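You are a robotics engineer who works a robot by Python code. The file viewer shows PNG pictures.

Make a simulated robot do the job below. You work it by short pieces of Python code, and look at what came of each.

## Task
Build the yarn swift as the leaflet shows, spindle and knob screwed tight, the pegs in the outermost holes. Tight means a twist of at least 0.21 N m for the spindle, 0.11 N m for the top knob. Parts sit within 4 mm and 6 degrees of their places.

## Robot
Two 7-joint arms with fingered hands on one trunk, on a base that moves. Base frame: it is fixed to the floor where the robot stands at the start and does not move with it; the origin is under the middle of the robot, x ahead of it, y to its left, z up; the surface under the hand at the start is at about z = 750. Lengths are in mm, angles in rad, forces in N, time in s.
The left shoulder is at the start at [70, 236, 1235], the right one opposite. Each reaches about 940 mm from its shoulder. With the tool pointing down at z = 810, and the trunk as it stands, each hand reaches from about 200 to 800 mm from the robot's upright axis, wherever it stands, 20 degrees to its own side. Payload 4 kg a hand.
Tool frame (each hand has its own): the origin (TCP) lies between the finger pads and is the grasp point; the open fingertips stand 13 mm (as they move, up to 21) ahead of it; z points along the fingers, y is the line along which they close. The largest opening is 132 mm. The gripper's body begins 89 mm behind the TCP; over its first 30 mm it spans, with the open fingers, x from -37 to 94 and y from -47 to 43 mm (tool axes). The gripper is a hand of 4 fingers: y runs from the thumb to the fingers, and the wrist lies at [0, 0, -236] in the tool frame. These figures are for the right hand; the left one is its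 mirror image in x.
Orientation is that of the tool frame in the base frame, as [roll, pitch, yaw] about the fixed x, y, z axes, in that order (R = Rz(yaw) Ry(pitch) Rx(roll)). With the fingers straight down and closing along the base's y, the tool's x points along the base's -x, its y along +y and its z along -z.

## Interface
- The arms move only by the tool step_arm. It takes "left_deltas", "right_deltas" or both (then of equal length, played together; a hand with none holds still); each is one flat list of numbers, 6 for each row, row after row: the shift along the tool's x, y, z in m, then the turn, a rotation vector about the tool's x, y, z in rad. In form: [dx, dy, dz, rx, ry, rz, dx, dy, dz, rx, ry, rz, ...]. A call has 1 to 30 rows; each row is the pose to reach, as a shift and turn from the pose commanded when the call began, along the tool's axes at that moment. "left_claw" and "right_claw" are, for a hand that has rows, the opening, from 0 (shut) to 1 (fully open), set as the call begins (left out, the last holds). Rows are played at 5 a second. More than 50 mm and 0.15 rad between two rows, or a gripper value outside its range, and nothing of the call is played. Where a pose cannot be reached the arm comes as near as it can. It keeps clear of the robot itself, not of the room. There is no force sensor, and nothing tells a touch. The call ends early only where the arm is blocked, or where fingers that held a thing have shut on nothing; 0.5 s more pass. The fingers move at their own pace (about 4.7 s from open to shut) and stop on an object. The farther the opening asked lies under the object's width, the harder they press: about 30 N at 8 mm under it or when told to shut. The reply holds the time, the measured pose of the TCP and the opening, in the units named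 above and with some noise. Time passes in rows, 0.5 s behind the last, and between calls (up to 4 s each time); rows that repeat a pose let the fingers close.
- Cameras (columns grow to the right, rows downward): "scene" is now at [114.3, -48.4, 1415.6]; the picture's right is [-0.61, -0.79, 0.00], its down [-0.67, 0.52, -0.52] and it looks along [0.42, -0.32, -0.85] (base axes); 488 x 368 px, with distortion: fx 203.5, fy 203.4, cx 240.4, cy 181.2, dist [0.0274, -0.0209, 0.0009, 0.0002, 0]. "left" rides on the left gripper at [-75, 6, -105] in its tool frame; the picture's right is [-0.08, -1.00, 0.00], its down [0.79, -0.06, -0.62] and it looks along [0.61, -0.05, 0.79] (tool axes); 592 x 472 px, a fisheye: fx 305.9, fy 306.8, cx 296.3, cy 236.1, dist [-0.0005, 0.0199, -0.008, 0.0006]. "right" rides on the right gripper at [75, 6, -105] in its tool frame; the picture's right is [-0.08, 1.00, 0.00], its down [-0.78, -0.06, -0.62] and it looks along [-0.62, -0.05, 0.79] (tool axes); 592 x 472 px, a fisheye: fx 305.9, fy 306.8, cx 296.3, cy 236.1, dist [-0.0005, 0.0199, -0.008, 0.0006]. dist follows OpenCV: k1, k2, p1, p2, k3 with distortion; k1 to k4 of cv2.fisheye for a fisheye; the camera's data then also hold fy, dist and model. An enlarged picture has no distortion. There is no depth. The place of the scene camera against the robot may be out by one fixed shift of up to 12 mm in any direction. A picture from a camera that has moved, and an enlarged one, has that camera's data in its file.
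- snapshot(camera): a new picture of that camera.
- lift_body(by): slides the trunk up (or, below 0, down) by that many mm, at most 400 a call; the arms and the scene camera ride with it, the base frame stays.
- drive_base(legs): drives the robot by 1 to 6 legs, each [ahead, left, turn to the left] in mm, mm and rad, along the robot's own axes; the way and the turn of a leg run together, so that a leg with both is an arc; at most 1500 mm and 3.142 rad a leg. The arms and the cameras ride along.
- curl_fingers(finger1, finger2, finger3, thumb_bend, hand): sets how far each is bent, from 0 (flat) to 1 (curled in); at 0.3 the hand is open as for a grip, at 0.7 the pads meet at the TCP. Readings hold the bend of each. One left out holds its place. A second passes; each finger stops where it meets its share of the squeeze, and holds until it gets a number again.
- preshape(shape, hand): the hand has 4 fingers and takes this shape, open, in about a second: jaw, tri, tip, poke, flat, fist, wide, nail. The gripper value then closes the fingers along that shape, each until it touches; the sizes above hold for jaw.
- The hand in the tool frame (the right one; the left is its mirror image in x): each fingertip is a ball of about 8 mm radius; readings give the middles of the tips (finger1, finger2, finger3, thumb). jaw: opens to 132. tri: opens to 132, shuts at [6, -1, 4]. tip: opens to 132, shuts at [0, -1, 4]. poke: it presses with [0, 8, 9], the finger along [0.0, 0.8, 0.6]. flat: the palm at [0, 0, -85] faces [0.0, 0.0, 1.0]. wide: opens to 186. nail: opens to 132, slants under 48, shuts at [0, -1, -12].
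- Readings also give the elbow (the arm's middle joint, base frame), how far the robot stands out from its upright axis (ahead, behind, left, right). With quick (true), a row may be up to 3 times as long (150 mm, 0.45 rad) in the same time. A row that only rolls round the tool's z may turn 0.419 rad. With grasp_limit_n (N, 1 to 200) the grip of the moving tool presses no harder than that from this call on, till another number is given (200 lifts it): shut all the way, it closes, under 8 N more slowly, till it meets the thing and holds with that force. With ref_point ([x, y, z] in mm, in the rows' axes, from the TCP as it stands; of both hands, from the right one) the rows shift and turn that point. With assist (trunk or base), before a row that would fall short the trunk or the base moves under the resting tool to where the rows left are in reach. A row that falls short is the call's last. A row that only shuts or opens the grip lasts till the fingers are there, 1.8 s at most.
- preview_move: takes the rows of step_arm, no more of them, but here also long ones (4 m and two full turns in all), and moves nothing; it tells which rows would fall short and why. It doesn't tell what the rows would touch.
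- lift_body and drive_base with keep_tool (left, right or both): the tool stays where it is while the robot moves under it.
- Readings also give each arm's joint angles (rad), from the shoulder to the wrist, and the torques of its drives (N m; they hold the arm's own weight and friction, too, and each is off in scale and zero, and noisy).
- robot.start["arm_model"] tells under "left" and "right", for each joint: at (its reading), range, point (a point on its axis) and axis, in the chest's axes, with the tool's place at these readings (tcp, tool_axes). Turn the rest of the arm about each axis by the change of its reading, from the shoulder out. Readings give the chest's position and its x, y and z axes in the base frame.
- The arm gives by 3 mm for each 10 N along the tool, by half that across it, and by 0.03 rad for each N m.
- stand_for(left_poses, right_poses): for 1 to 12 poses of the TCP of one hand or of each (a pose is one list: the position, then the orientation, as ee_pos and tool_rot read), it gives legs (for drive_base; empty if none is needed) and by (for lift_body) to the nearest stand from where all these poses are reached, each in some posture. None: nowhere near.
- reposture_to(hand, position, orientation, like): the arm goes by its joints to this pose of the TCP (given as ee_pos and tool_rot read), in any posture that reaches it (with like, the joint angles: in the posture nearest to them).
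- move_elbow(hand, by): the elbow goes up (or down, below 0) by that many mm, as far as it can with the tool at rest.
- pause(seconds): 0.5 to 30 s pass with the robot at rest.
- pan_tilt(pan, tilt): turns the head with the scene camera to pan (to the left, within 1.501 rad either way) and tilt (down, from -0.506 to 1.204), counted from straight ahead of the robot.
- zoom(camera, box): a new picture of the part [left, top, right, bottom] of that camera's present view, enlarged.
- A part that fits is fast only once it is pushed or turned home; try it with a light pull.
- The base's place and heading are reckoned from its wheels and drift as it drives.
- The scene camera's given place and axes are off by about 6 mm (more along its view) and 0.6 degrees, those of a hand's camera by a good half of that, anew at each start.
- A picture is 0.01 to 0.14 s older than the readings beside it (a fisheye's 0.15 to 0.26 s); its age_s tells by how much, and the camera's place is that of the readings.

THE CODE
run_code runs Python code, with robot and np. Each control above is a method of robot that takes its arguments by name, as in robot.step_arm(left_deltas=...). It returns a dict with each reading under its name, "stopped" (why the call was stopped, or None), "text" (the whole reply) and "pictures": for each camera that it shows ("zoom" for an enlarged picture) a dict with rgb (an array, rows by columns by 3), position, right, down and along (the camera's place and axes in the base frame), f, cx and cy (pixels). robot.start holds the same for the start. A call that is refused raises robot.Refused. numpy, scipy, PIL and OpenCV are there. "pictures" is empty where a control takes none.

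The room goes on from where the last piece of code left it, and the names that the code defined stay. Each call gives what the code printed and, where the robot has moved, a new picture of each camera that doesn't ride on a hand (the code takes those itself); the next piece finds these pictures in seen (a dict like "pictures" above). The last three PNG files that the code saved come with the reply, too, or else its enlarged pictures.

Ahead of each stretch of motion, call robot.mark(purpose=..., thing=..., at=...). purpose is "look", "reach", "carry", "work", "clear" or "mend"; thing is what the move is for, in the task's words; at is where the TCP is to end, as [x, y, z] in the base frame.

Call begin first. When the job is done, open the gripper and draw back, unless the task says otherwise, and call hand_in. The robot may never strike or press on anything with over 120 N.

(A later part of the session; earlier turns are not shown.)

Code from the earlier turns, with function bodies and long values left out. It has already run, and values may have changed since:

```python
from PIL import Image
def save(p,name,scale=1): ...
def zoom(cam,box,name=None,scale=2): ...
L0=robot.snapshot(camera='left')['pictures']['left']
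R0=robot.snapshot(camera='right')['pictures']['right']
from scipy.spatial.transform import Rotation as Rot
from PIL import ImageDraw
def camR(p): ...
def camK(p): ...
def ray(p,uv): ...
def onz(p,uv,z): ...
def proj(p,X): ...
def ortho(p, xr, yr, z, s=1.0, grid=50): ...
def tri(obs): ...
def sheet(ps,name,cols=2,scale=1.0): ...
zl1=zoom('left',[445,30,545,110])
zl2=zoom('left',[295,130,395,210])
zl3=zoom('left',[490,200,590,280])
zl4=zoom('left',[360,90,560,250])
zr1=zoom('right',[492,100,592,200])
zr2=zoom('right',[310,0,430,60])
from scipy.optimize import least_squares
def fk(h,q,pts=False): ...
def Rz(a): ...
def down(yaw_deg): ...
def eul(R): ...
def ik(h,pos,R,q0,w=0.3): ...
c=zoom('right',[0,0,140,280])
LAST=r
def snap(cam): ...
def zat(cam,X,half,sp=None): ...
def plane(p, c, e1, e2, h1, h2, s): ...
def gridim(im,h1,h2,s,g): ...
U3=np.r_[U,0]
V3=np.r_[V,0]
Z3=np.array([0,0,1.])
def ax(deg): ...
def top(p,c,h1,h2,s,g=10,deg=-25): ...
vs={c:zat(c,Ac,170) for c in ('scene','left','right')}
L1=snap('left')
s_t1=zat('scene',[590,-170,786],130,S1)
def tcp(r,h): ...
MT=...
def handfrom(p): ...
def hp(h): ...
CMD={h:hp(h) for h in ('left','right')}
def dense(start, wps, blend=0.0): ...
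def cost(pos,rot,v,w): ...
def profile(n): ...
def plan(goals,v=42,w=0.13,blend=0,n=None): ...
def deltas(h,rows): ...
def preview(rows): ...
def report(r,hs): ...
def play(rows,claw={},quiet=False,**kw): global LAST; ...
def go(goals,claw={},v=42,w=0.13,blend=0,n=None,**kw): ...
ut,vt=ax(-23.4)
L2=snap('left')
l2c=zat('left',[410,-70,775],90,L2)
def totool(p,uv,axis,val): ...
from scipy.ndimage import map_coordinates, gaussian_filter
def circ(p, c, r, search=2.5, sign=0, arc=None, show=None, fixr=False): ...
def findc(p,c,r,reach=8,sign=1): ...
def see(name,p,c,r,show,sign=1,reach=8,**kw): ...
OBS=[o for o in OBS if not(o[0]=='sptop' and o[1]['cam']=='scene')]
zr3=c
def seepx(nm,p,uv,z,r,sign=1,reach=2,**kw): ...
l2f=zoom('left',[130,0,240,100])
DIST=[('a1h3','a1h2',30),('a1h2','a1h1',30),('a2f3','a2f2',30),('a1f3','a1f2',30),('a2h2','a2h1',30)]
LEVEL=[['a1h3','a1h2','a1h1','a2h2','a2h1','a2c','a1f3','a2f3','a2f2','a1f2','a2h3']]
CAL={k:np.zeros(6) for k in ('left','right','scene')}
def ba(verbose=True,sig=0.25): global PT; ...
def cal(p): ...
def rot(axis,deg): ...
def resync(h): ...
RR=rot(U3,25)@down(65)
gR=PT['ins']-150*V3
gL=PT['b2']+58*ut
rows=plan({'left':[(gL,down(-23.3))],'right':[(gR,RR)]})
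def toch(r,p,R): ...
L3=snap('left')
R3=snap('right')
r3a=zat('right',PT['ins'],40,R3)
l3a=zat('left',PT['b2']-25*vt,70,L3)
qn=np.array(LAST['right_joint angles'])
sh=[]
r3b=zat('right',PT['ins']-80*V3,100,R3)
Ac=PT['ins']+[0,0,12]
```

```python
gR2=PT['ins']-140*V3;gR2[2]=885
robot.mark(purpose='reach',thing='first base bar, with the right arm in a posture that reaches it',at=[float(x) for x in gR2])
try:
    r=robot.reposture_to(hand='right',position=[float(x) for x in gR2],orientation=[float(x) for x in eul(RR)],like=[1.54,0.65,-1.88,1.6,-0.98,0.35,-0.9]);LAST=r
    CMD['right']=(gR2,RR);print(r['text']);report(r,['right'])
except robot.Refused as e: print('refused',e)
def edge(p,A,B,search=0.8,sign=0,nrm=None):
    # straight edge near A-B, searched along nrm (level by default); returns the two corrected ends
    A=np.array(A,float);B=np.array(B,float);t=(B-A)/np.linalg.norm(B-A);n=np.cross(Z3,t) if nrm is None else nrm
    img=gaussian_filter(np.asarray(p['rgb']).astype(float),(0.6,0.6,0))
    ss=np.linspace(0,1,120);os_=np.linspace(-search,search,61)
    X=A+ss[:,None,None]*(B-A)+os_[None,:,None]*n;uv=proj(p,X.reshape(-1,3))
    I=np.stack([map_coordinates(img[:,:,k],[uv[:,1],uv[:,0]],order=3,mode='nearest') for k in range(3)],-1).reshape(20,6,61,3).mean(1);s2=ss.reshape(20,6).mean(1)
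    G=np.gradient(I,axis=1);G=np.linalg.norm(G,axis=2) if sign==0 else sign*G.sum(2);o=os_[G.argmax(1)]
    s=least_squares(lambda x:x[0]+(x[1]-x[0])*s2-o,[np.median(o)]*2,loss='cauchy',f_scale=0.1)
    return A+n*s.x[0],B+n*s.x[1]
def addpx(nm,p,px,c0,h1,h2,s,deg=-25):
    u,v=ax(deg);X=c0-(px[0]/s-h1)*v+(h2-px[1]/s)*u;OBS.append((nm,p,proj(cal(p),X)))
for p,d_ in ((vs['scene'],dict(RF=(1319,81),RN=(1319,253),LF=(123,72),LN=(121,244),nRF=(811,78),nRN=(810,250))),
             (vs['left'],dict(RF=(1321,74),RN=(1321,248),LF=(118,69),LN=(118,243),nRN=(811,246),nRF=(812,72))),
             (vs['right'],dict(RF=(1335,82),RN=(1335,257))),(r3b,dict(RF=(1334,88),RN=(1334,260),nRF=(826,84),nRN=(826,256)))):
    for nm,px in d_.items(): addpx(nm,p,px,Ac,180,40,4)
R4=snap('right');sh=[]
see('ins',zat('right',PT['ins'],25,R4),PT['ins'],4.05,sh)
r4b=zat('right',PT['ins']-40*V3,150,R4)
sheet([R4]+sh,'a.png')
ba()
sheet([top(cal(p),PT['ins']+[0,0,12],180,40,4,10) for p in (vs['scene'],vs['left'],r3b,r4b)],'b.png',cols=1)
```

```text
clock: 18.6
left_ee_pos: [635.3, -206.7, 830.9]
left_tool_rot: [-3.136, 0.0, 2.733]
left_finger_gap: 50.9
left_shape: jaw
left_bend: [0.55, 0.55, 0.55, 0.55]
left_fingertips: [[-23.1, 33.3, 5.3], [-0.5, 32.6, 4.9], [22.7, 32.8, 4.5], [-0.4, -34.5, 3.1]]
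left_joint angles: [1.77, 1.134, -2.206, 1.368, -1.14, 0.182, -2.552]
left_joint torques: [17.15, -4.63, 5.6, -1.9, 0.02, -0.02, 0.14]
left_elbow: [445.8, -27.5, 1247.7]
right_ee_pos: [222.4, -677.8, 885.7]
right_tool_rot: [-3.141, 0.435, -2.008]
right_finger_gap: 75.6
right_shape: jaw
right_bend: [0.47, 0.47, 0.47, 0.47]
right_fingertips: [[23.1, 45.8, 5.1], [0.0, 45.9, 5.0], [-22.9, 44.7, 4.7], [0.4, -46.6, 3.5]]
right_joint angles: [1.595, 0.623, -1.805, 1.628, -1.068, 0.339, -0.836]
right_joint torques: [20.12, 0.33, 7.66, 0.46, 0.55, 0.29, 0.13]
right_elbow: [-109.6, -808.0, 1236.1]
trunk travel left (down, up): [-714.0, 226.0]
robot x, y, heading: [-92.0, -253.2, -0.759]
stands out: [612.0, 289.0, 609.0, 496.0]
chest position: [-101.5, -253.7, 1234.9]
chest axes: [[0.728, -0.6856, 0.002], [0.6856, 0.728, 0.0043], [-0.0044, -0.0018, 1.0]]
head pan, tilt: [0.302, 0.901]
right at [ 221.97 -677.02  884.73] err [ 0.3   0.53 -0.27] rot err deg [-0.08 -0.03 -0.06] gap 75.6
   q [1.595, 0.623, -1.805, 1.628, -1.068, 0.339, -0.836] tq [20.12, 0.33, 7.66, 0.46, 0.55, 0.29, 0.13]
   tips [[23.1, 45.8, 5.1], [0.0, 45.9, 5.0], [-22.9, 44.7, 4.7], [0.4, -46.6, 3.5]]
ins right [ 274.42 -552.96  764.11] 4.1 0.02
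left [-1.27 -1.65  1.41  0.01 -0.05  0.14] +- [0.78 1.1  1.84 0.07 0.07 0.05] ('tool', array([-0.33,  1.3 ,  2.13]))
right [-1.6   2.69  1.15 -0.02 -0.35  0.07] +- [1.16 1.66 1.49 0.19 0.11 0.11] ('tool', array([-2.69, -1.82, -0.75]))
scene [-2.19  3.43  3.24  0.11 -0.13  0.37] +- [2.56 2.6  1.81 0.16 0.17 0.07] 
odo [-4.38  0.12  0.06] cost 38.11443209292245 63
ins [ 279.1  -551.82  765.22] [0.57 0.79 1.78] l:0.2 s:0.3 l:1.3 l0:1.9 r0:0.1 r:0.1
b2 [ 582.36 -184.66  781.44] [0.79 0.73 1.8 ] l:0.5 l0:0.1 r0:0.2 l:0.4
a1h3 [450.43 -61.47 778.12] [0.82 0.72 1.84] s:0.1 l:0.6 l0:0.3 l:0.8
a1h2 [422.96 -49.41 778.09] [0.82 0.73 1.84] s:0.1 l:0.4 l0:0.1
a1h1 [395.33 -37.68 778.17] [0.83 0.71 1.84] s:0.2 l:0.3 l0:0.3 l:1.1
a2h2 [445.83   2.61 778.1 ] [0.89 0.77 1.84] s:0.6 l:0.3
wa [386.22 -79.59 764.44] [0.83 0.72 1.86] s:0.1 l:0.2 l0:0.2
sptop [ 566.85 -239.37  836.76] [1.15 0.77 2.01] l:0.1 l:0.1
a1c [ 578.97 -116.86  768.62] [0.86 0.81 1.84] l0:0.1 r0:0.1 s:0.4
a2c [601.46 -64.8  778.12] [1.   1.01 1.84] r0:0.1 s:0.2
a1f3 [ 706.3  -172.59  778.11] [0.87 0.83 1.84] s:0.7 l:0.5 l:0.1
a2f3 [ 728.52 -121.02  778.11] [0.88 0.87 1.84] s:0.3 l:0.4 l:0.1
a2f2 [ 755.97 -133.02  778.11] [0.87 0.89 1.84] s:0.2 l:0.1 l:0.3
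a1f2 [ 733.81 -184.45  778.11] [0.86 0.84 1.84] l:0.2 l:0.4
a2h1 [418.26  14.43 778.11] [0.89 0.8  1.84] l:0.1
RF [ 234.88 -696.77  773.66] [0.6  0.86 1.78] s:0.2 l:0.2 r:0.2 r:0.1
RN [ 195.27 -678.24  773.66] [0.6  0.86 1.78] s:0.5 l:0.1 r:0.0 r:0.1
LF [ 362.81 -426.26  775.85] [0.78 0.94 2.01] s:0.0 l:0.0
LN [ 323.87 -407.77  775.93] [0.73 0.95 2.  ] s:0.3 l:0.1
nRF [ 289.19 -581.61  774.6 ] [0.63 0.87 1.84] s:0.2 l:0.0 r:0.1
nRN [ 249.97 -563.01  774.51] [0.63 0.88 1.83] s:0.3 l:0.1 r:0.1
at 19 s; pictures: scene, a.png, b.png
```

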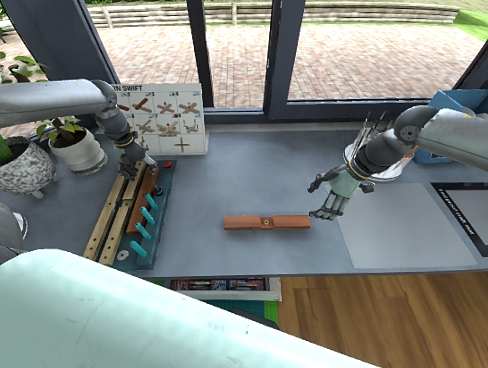

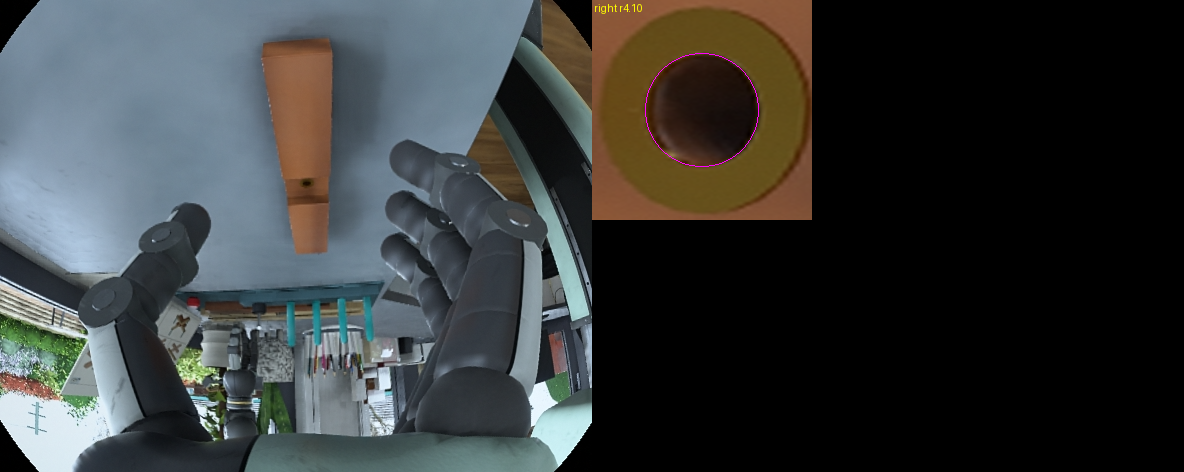

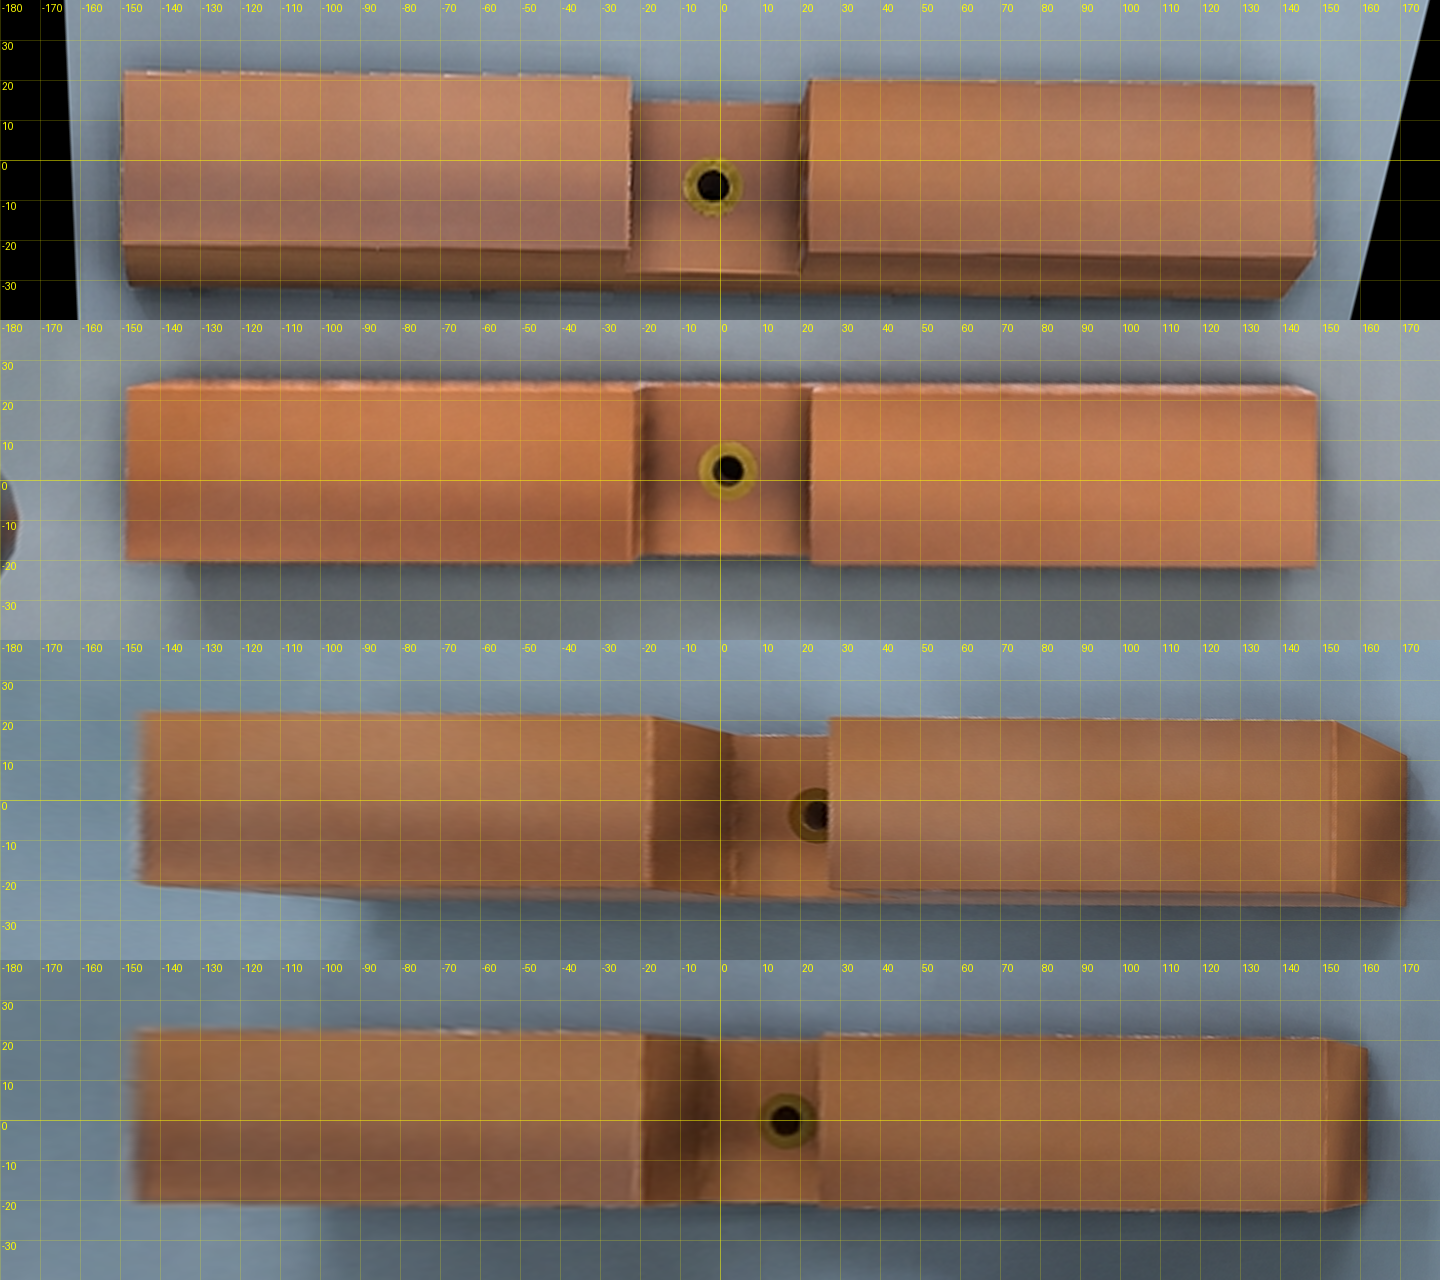

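```python
L4=snap('left');print(L3['position'],L4['position'],np.degrees(Rot.from_matrix(camR(L4)@camR(L3).T).as_rotvec()))
R5=snap('right');print(R4['position'],R5['position'],np.degrees(Rot.from_matrix(camR(R5)@camR(R4).T).as_rotvec()))
S4=snap('scene')
sh=[]
see('b2',zat('left',PT['b2'],15,L4),PT['b2'],4.6,sh)
for nm in ('a1f3','a2f2','a1h1','a1h3'): see(nm,zat('left',PT[nm],15,L4),PT[nm],4.8,sh)
see('ins',zat('right',PT['ins'],25,R5),PT['ins'],4.05,sh)
see('ins',zat('scene',PT['ins'],25,S4),PT['ins'],4.05,sh)
for nm in ('a1h1','a1h3','a2h2'): see(nm,zat('scene',PT[nm],15,S4),PT[nm],4.8,sh)
for nm in ('a1c','a2c'): see(nm,zat('scene',PT[nm],15,S4),PT[nm],4.4,sh)
LEVEL.append(['RF','RN','LF','LN','nRF','nRN'])
from scipy.sparse import lil_matrix
def ba(verbose=True,sig=0.12,sp=0.4,sr=0.06):
    global PT,RE
    names=list(dict.fromkeys(o[0] for o in OBS));ix={n:i for i,n in enumerate(names)};cams=['left','right','scene']
    key=lambda p:(p['cam'],)+tuple(np.round(p['position'],2))
    keys=list(dict.fromkeys(key(o[1]) for o in OBS));ki=np.array([keys.index(key(o[1])) for o in OBS]);N=len(names)
    O=np.array([p['position'] for n,p,uv in OBS],float);Rc=np.array([camR(p) for n,p,uv in OBS]);Dw=np.array([ray(p,uv)[0] for n,p,uv in OBS])
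    Dc=np.einsum('nji,nj->ni',Rc,Dw);ci=np.array([cams.index(p['cam']) for n,p,uv in OBS]);old=np.array([p.get('old',0) for n,p,uv in OBS]);ni=np.array([ix[o[0]] for o in OBS])
    X0=np.array([PT[nm] if nm in PT else next(onz(p,uv,780) for n,p,uv in OBS if n==nm) for nm in names])
    def res(x,raw=False):
        C=x[:18].reshape(3,6);od=x[18:21];X=x[21:21+3*N].reshape(-1,3);E=x[21+3*N:].reshape(-1,6)
        o=O+np.einsum('nij,nj->ni',Rc,C[ci,:3])+E[ki,:3];d=Rot.from_rotvec(np.radians(E[ki,3:])).apply(np.einsum('nij,nj->ni',Rc,Rot.from_rotvec(np.radians(C[ci,3:])).apply(Dc)))
        Xo=X[ni].copy();Xo[old==1]=Xo[old==1]@Rz(np.radians(od[2])).T+[od[0],od[1],0]
        e=Xo-o;dist=(e*d).sum(1);e=e-d*dist[:,None]
        if raw: return e
        w=1/np.hypot(sig,dist*0.0003)
        r=[(e*w[:,None]).ravel(),(C[:2]/[2.5,2.5,3,.25,.25,.25]).ravel(),C[2]/[8,8,10,.5,.5,.5],od/[10,10,1],(X[:,2]-780)/500,(E/[sp,sp,sp,sr,sr,sr]).ravel()]
        r.append([(np.linalg.norm(X[ix[a]]-X[ix[b]])-l)/0.08 for a,b,l in DIST if a in ix and b in ix])
        for Lv in LEVEL:
            zz=np.array([X[ix[n],2] for n in Lv if n in ix]);r.append((zz-zz.mean())/0.1)
        return np.concatenate(r)
    s=least_squares(res,np.r_[np.zeros(21),X0.ravel(),np.zeros(6*len(keys))]);sd=np.sqrt(np.diag(np.linalg.inv(s.jac.T@s.jac)))
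    for i,k in enumerate(cams): CAL[k]=s.x[6*i:6*i+6];print(k,CAL[k],'+-',sd[6*i:6*i+6], ('tool',MT[k][1]@CAL[k][:3]) if k in MT else '')
    print('odo',s.x[18:21],'cost',s.cost,len(OBS))
    PT={n:s.x[21+3*i:24+3*i] for n,i in ix.items()};e=res(s.x,True);RE=dict(zip(keys,s.x[21+3*N:].reshape(-1,6)))
    if verbose:
        for n,i in ix.items(): print(n,PT[n],sd[21+3*i:24+3*i],' '.join('%s%s:%.1f'%(OBS[j][1]['cam'][0],'0'*old[j],np.linalg.norm(e[j])) for j in np.where(ni==i)[0]))
        for k,v in RE.items(): print(k[0],np.array(k[1:]),v)
ba()
```

```text
[ 706.5 -231.2  936.1] [ 706.5 -231.2  936. ] [-0.    0.01 -0.  ]
[ 169.  -776.2  948.3] [ 169.  -776.2  948.3] [0. 0. 0.]
b2 left [ 579.62 -185.35  781.44] 4.62 0.05
a1f3 left [ 705.66 -172.91  778.11] 4.83 0.02
a2f2 left [ 755.49 -132.59  778.11] 4.82 0.02
a1h1 left [387.88 -35.93 778.17] 4.93 0.04
a1h3 left [444.6  -60.4  778.12] 4.92 0.03
ins right [ 273.77 -554.3   765.22] 4.08 0.02
ins scene [ 278.35 -557.38  765.22] 4.04 0.04
a1h1 scene [391.99 -40.67 778.17] 4.83 0.03
a1h3 scene [447.44 -64.58 778.12] 4.82 0.04
a2h2 scene [442.27   0.22 778.1 ] 4.83 0.02
a1c scene [ 576.09 -120.16  768.62] 4.39 0.03
a2c scene [598.13 -67.56 778.12] 4.38 0.04
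left [-0.47  1.87  2.38  0.39 -0.09  0.05] +- [1.01 1.17 1.8  0.06 0.08 0.07] ('tool', array([2.97, 0.24, 0.72]))
right [-0.85  3.07  2.    0.11 -0.29  0.05] +- [0.97 1.58 1.32 0.12 0.1  0.1 ] ('tool', array([-3.57, -1.14, -0.31]))
scene [-5.67  9.36  0.23  0.5   0.09  0.09] +- [1.8  2.03 1.62 0.11 0.12 0.08] 
odo [-1.63  1.18 -0.09] cost 19.259965669789374 75
ins [ 277.95 -551.59  764.77] [0.62 0.86 1.79] l:0.1 s:0.1 l:0.1 l0:0.1 r0:0.0 r:0.0 r:0.0 s:0.1
b2 [ 579.43 -184.35  781.08] [0.92 1.02 1.8 ] l:0.1 l0:0.0 r0:0.1 l:0.0 l:0.0
a1h3 [447.04 -61.05 777.34] [0.95 0.99 1.82] s:0.1 l:0.1 l0:0.0 l:0.0 l:0.0 s:0.1
a1h2 [419.45 -49.19 777.35] [0.96 0.98 1.82] s:0.0 l:0.0 l0:0.0
a1h1 [391.86 -37.36 777.38] [0.96 0.97 1.83] s:0.1 l:0.1 l0:0.0 l:0.1 l:0.0 s:0.1
a2h2 [441.94   3.21 777.35] [1.01 1.02 1.83] s:0.0 l:0.0 s:0.1
wa [382.93 -79.5  764.01] [0.92 0.95 1.82] s:0.0 l:0.0 l0:0.0
sptop [ 561.82 -239.43  835.05] [1.06 1.01 1.9 ] l:0.0 l:0.0
a1c [ 576.01 -116.34  768.19] [0.97 1.05 1.82] l0:0.0 r0:0.1 s:0.1 s:0.1
a2c [598.45 -63.96 777.36] [1.05 1.12 1.83] r0:0.1 s:0.1 s:0.1
a1f3 [ 704.26 -171.76  777.35] [1.01 1.12 1.83] s:0.1 l:0.1 l:0.0 l:0.0
a2f3 [ 726.68 -119.56  777.35] [1.05 1.18 1.83] s:0.1 l:0.1 l:0.1
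a2f2 [ 754.2  -131.44  777.35] [1.05 1.2  1.83] s:0.1 l:0.1 l:0.0 l:0.0
a1f2 [ 731.8  -183.59  777.35] [1.01 1.15 1.83] l:0.1 l:0.0
a2h1 [414.38  15.07 777.36] [1.01 1.02 1.83] l:0.0
RF [ 233.59 -696.56  775.01] [0.63 0.85 1.79] s:0.1 l:0.1 r:0.1 r:0.0
RN [ 194.17 -678.13  775.  ] [0.62 0.84 1.79] s:0.2 l:0.0 r:0.1 r:0.0
LF [ 361.78 -425.39  775.03] [0.74 0.93 1.8 ] s:0.2 l:0.1
LN [ 322.64 -406.92  775.02] [0.72 0.92 1.8 ] s:0.2 l:0.1
nRF [ 287.94 -581.4   775.02] [0.64 0.88 1.8 ] s:0.2 l:0.1 r:0.1
nRN [ 248.76 -562.88  774.99] [0.63 0.87 1.8 ] s:0.1 l:0.1 r:0.1
left [ 309.9 -634.6 1145.4] [-0.12 -0.1  -0.07 -0.04  0.03 -0.03]
scene [   9.9 -329.5 1426.4] [ 0.02  0.03 -0.08 -0.   -0.   -0.  ]
left [ 699.  -238.1 1026. ] [-0.34 -0.07  0.84 -0.02  0.07  0.03]
left [ 559.4   -0.5 1143.8] [-0.04  0.11 -0.32  0.09 -0.03  0.01]
right [ 355.2 -527.1 1107.1] [ 0.04 -0.11 -0.09 -0.04  0.01 -0.02]
left [ 706.5 -231.2  936.1] [ 0.28  0.03 -0.27 -0.01 -0.03 -0.01]
right [-199.9 -879.9 1109.4] [ 0.07  0.05  0.07  0.01 -0.02  0.01]
right [ 102.9 -803.   925.6] [ 0.1   0.13  0.24  0.02 -0.01  0.01]
right [ 169.  -776.2  948.3] [-0.06 -0.14 -0.2  -0.03  0.01 -0.  ]
left [ 706.5 -231.2  936. ] [ 0.07  0.08 -0.18 -0.   -0.01 -0.  ]
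scene [  12.3 -326.9 1426.5] [-0.03 -0.01  0.06 -0.   -0.01  0.  ]
at 19 s; pictures: 100_zoom.png, 101_zoom.png, 102_zoom.png
```

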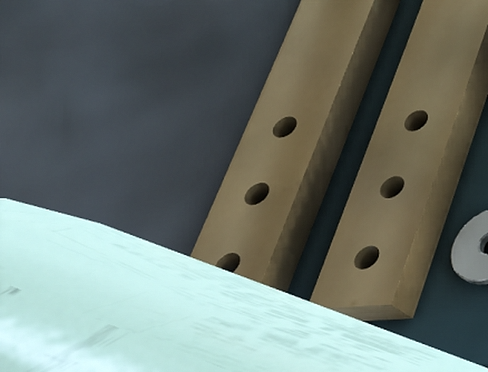

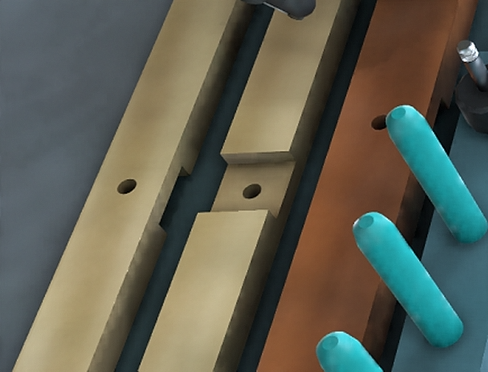

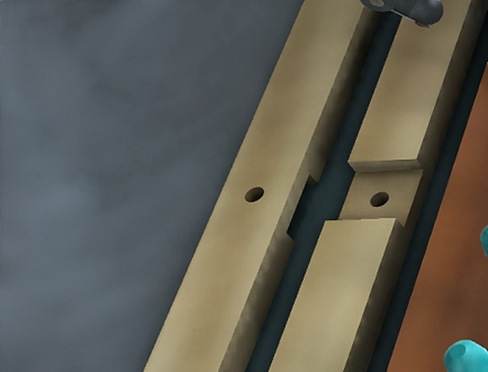

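```python
def drawballs(p,balls,r=8,scale=1):
    im=Image.fromarray(np.asarray(p['rgb']));d=ImageDraw.Draw(im);q=cal(p)
    for c_ in balls:
        w=c_-q['position'];D=np.linalg.norm(w);w/=D;a=np.cross(w,[0.3,0.2,1]);a/=np.linalg.norm(a);b=np.cross(w,a);an=np.linspace(0,2*np.pi,50)
        uv=proj(q,c_+r*D/np.sqrt(D*D-r*r)*(np.outer(np.cos(an),a)+np.outer(np.sin(an),b)));d.line([tuple(x) for x in uv],fill=(255,0,255))
    return im
t,R=hp('left');tips=np.array([[-23,33,5],[0,33,5],[23,33,5],[0,-34.7,3.7]])@R.T+t
ims=[drawballs(zat('left',tips[1],22,L4),tips),drawballs(zat('left',tips[3],22,L4),tips),drawballs(zat('scene',t,50,S4),tips),drawballs(zat('right',t,50,R5),tips)]
t1,R1_=handfrom(L1);ims.append(drawballs(L1,np.array([[-23,74,5.2],[0,74,5.2],[23,74,5.2],[0,-76,3.9]])@R1_.T+t1))
ims.append(drawballs(zat('left',tips[0],22,L4),tips))
sheet(ims,'a.png',cols=3)
```

```text
at 19 s; pictures: a.png
```

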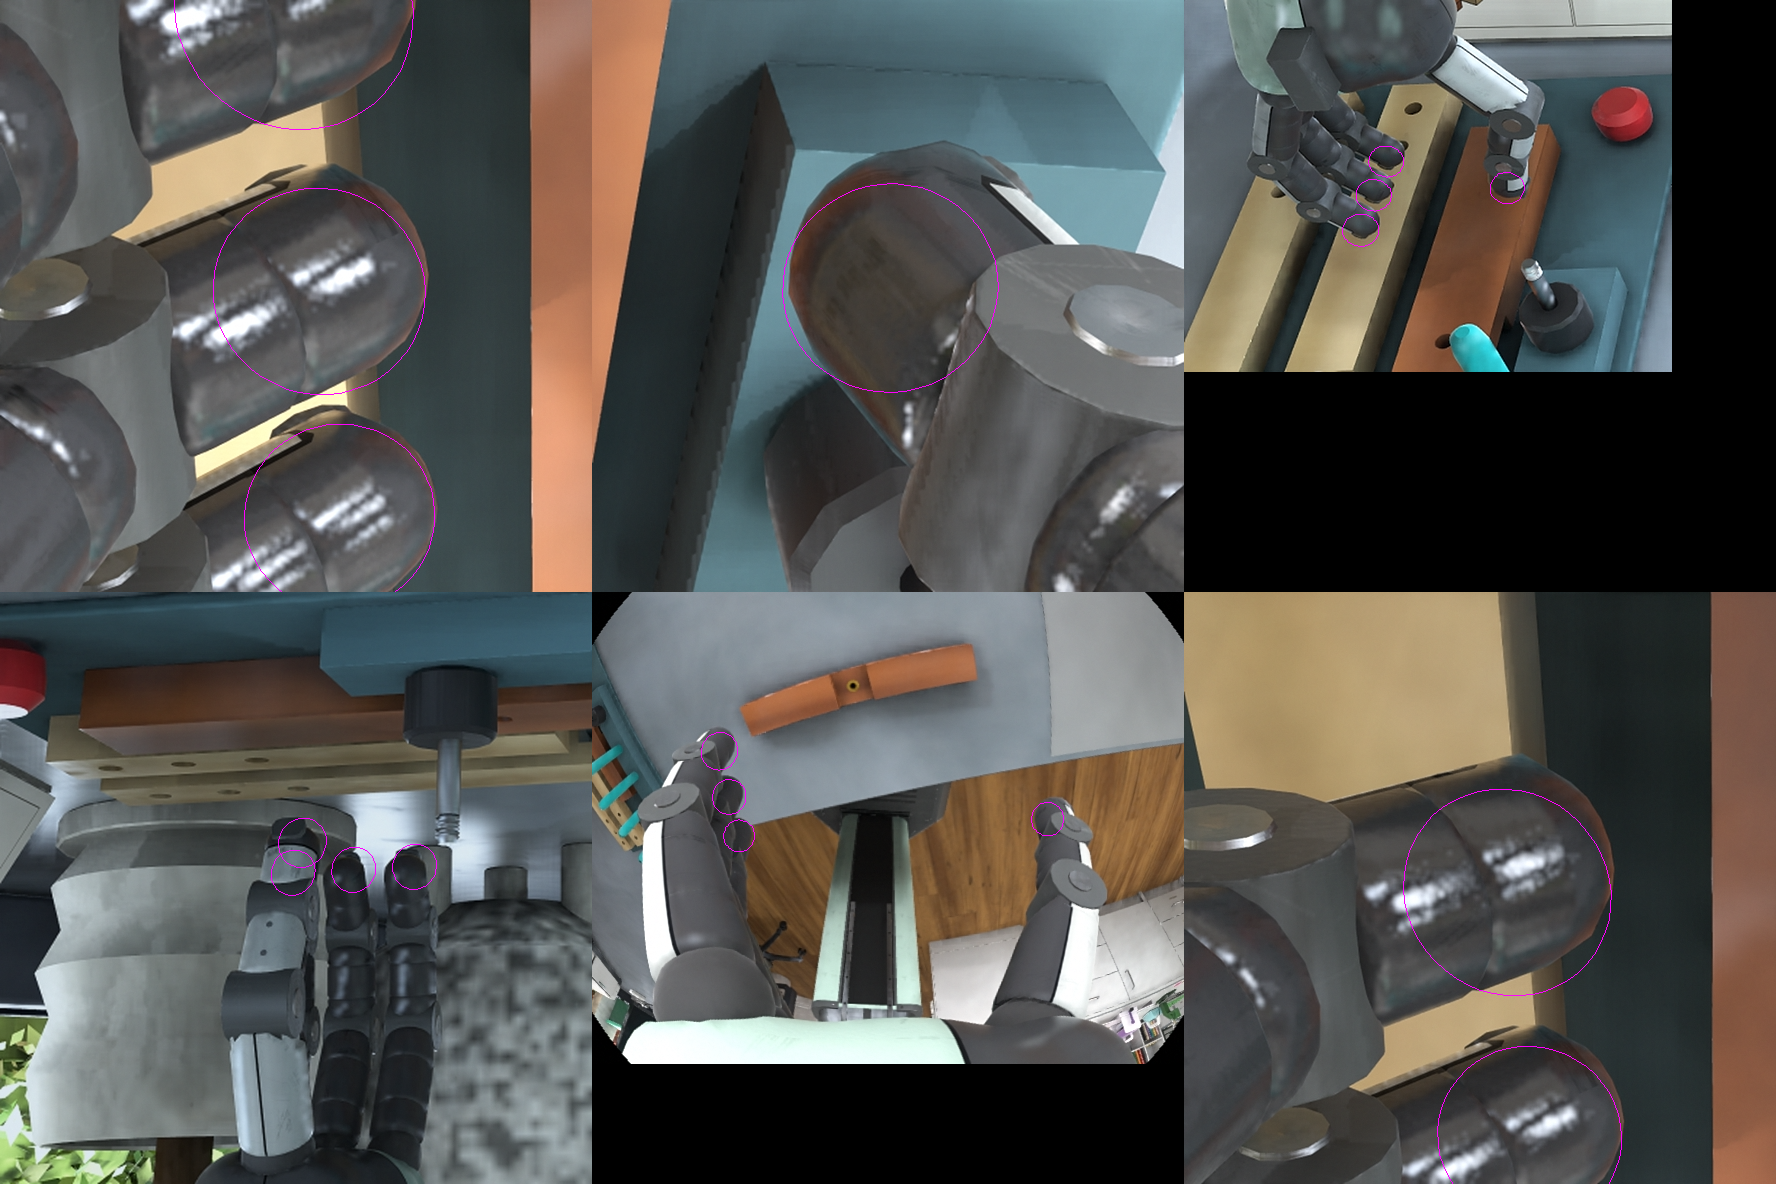

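```python
def safe(rows):
    t=robot.preview_move(**{h+'_deltas':deltas(h,r[:30]) for h,r in rows.items()})['text']
    if 'every row is in reach' not in t: raise RuntimeError(t)
    return rows
def go(goals,claw={},v=42,w=0.13,blend=0,n=None,**kw): return play(safe(plan(goals,v,w,blend,n)),claw,**kw)
def grip(h,mm,n=1,**kw): return play({h:[CMD[h]]*n},{h:mm},**kw)
def mark(purpose,thing,at): robot.mark(purpose=purpose,thing=thing,at=[float(x) for x in at])
lb=cal(zat('left',PT['b2']+60*ut,90,L4))
def bar(p,c,deg,hw,a,b,search=1.5):
    u,v=ax(deg);o=[]
    for s in (1,-1):
        A,B=edge(p,c+a*u+s*hw*v,c+b*u+s*hw*v,search);o.append([(A-c)@v,(B-c)@v])
    o=np.array(o);m=o.mean(0);sl=(m[1]-m[0])/(b-a)
    print('edges',o.ravel(),'width',o[0]-o[1],'offset at centre %.2f'%(m[0]-sl*a),'angle %.2f'%(deg+np.degrees(sl)))
    return deg+np.degrees(sl)
yb=bar(lb,PT['b2'],-23.3,21.8,-60,130)
resync('left')
g=PT['b2']+57*ut+0.3*vt;g[2]=781.0
mark('reach','second base bar',g)
r=go({'left':[(g,down(yb))]},{'left':47.5},v=14)
L5=snap('left');S5=snap('scene');R5=snap('right')
sheet([L5,zat('scene',g,60,S5),zat('right',g,50,R5),zat('left',g,45,L5)],'a.png')
```

```text
edges [ 22.09  22.02 -22.09 -21.87] width [44.17 43.9 ] offset at centre 0.02 angle -23.28
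left at [ 632.52 -204.71  779.21] err [ 0.66  2.   -1.79] rot err deg [ 0.22 -0.15  0.28] gap 47.6
   q [1.642, 1.096, -2.208, 1.321, -1.023, 0.168, -2.525] tq [17.04, -1.38, 5.32, -1.35, 0.04, -0.03, 0.02]
   tips [[-23.2, 31.6, 5.1], [-0.1, 31.6, 4.4], [23.1, 31.6, 4.8], [0.1, -33.4, 2.5]]
at 20 s; pictures: scene, a.png
```

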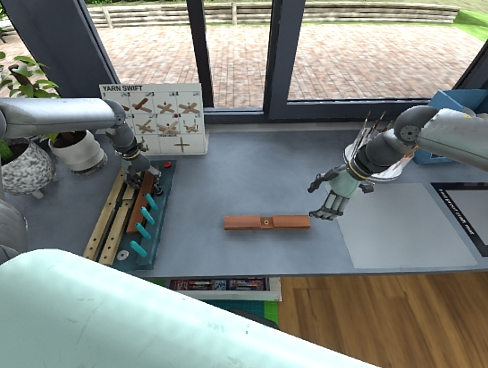

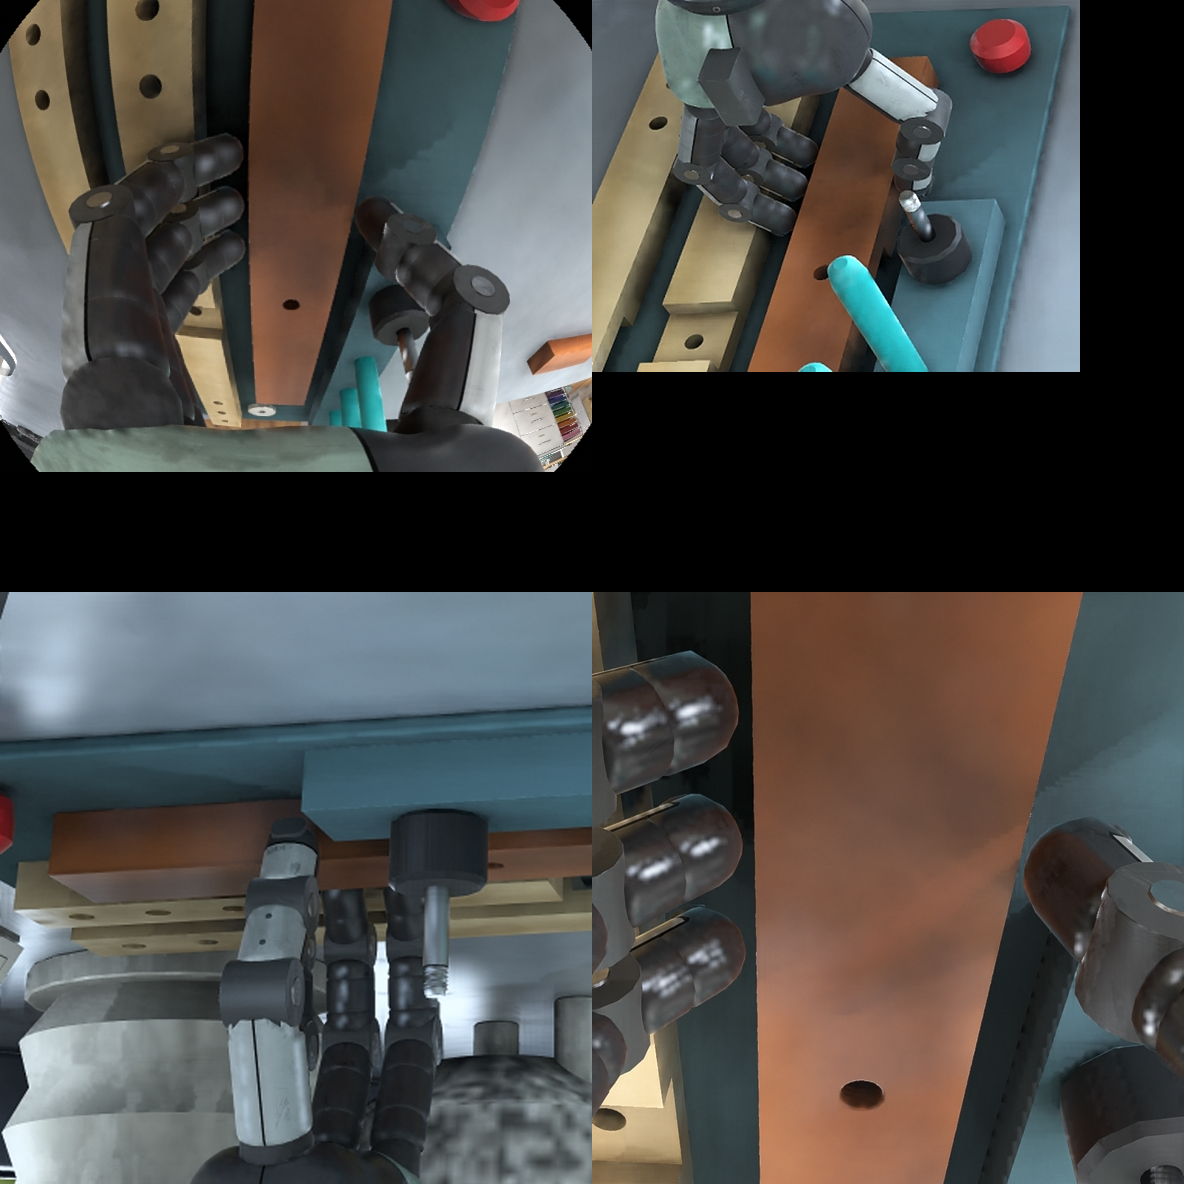

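```python
def rel(h,d=(0,0,0),R=None): return (CMD[h][0]+np.array(d,float),CMD[h][1] if R is None else R@CMD[h][1])
p=rel('left',-1.5*vt)
r=play({'left':[p]*4},{'left':33})
L6=snap('left');sh=[]
l6=cal(zat('left',PT['b2']+40*ut,90,L6));bar(l6,PT['b2'],-23.3,22,-60,20,2.5)
print(circ(l6,findc(l6,PT['b2'],4.6),4.6,1.2,1)[0]-PT['b2'])
mark('carry','second base bar',PT['ins']+57*U3+[0,0,9])
r=go({'left':[rel('left',[0,0,40])]},v=12)
g=hp('left')[0]
L7=snap('left');S7=snap('scene');R7=snap('right')
sheet([L7,zat('scene',g-57*ut,150,S7),zat('right',g-57*ut,170,R7),zat('left',g,45,L7)],'a.png')
```

```text
left at [ 632.15 -206.63  779.98] err [ 0.89  1.46 -1.02] rot err deg [ 0.26 -0.1   0.26] gap 39.8
   q [1.641, 1.091, -2.206, 1.318, -1.021, 0.168, -2.522] tq [17.17, -0.92, 5.7, -2.35, -0.1, -0.05, 0.07]
   tips [[-21.9, 27.9, 5.1], [-0.6, 29.1, 5.6], [22.6, 29.0, 4.9], [0.5, -27.6, 2.9]]
edges [ 22.62  22.27 -21.9  -22.07] width [44.52 44.34] offset at centre 0.17 angle -23.48
[-1.63  0.79  0.  ]
left at [ 632.23 -206.23  821.29] err [0.96 1.85 0.29] rot err deg [ 0.08 -0.36  0.25] gap 39.5
   q [1.735, 1.134, -2.185, 1.377, -1.126, 0.154, -2.531] tq [16.99, -4.29, 6.13, -2.39, -0.02, 0.08, 0.12]
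   tips [[-21.9, 27.9, 5.1], [-0.6, 29.1, 5.6], [22.6, 29.0, 4.9], [0.5, -27.6, 2.9]]
at 23 s; pictures: scene, a.png
```

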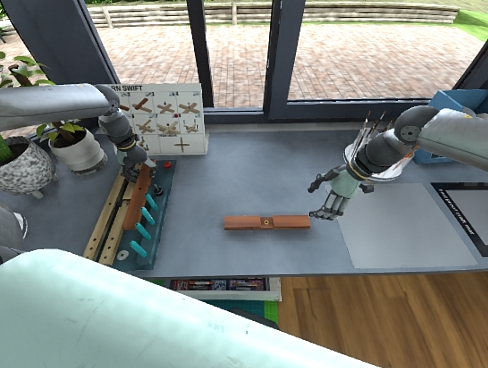

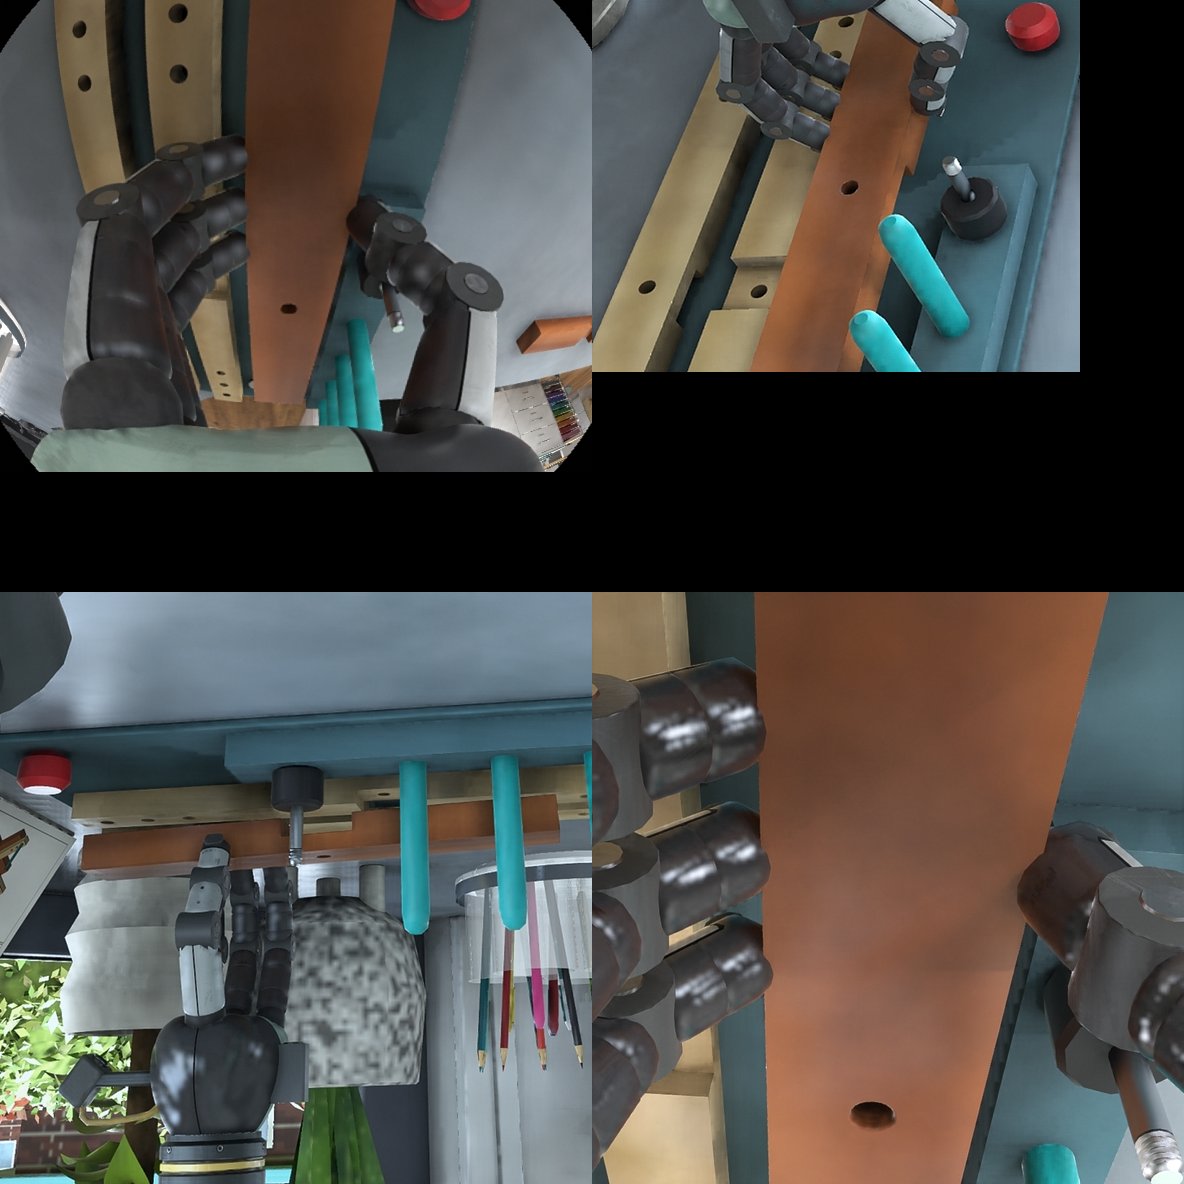

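```python
YA=-25.33;ua,va=ax(YA)
g=PT['ins']+57*ua;g[2]=812
w1=rel('left',[0,0,125]);w2=(w1[0]-130*vt-20*ut,down(-24))
r=go({'left':[w1,w2,(g+[0,0,50],down(YA)),(g,down(YA))]},v=36,blend=35)
```

```text
left at [ 330.38 -576.34  810.72] err [ 0.91 -0.36 -1.28] rot err deg [0.02 0.   0.44] gap 39.3
   q [1.621, 0.246, -2.019, 1.508, -1.133, 0.079, -1.552] tq [25.14, 0.77, 7.2, -0.25, -0.11, 0.05, 0.14]
   tips [[-21.9, 27.9, 5.1], [-0.6, 29.1, 5.6], [22.6, 29.0, 4.9], [0.5, -27.6, 2.9]]
at 28 s; pictures: scene
```

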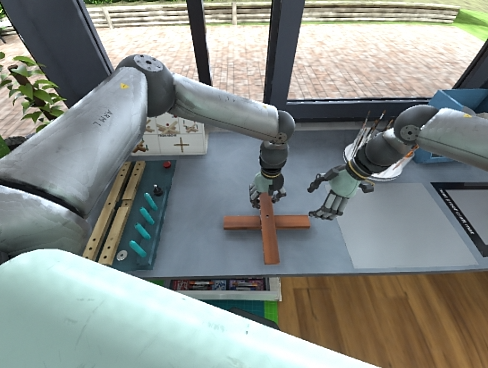

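```python
def snaps(): return {c_:snap(c_) for c_ in ('left','right','scene')}
SP=snaps();t,R=handfrom(SP['left']);print(t,t-CMD['left'][0],np.degrees(Rot.from_matrix(R@CMD['left'][1].T).as_rotvec()))
hc=t-57*ua+[0,0,1]
zz={c_:zat(c_,hc-[0,0,15],50,SP[c_]) for c_ in SP}
zw={c_:zat(c_,hc,170,SP[c_]) for c_ in SP}
sheet(list(zz.values())+list(zw.values()),'a.png',cols=3)
```

```text
[ 330.38 -576.34  810.72] [ 0.91 -0.36 -1.28] [0.02 0.   0.44]
at 28 s; pictures: a.png
```

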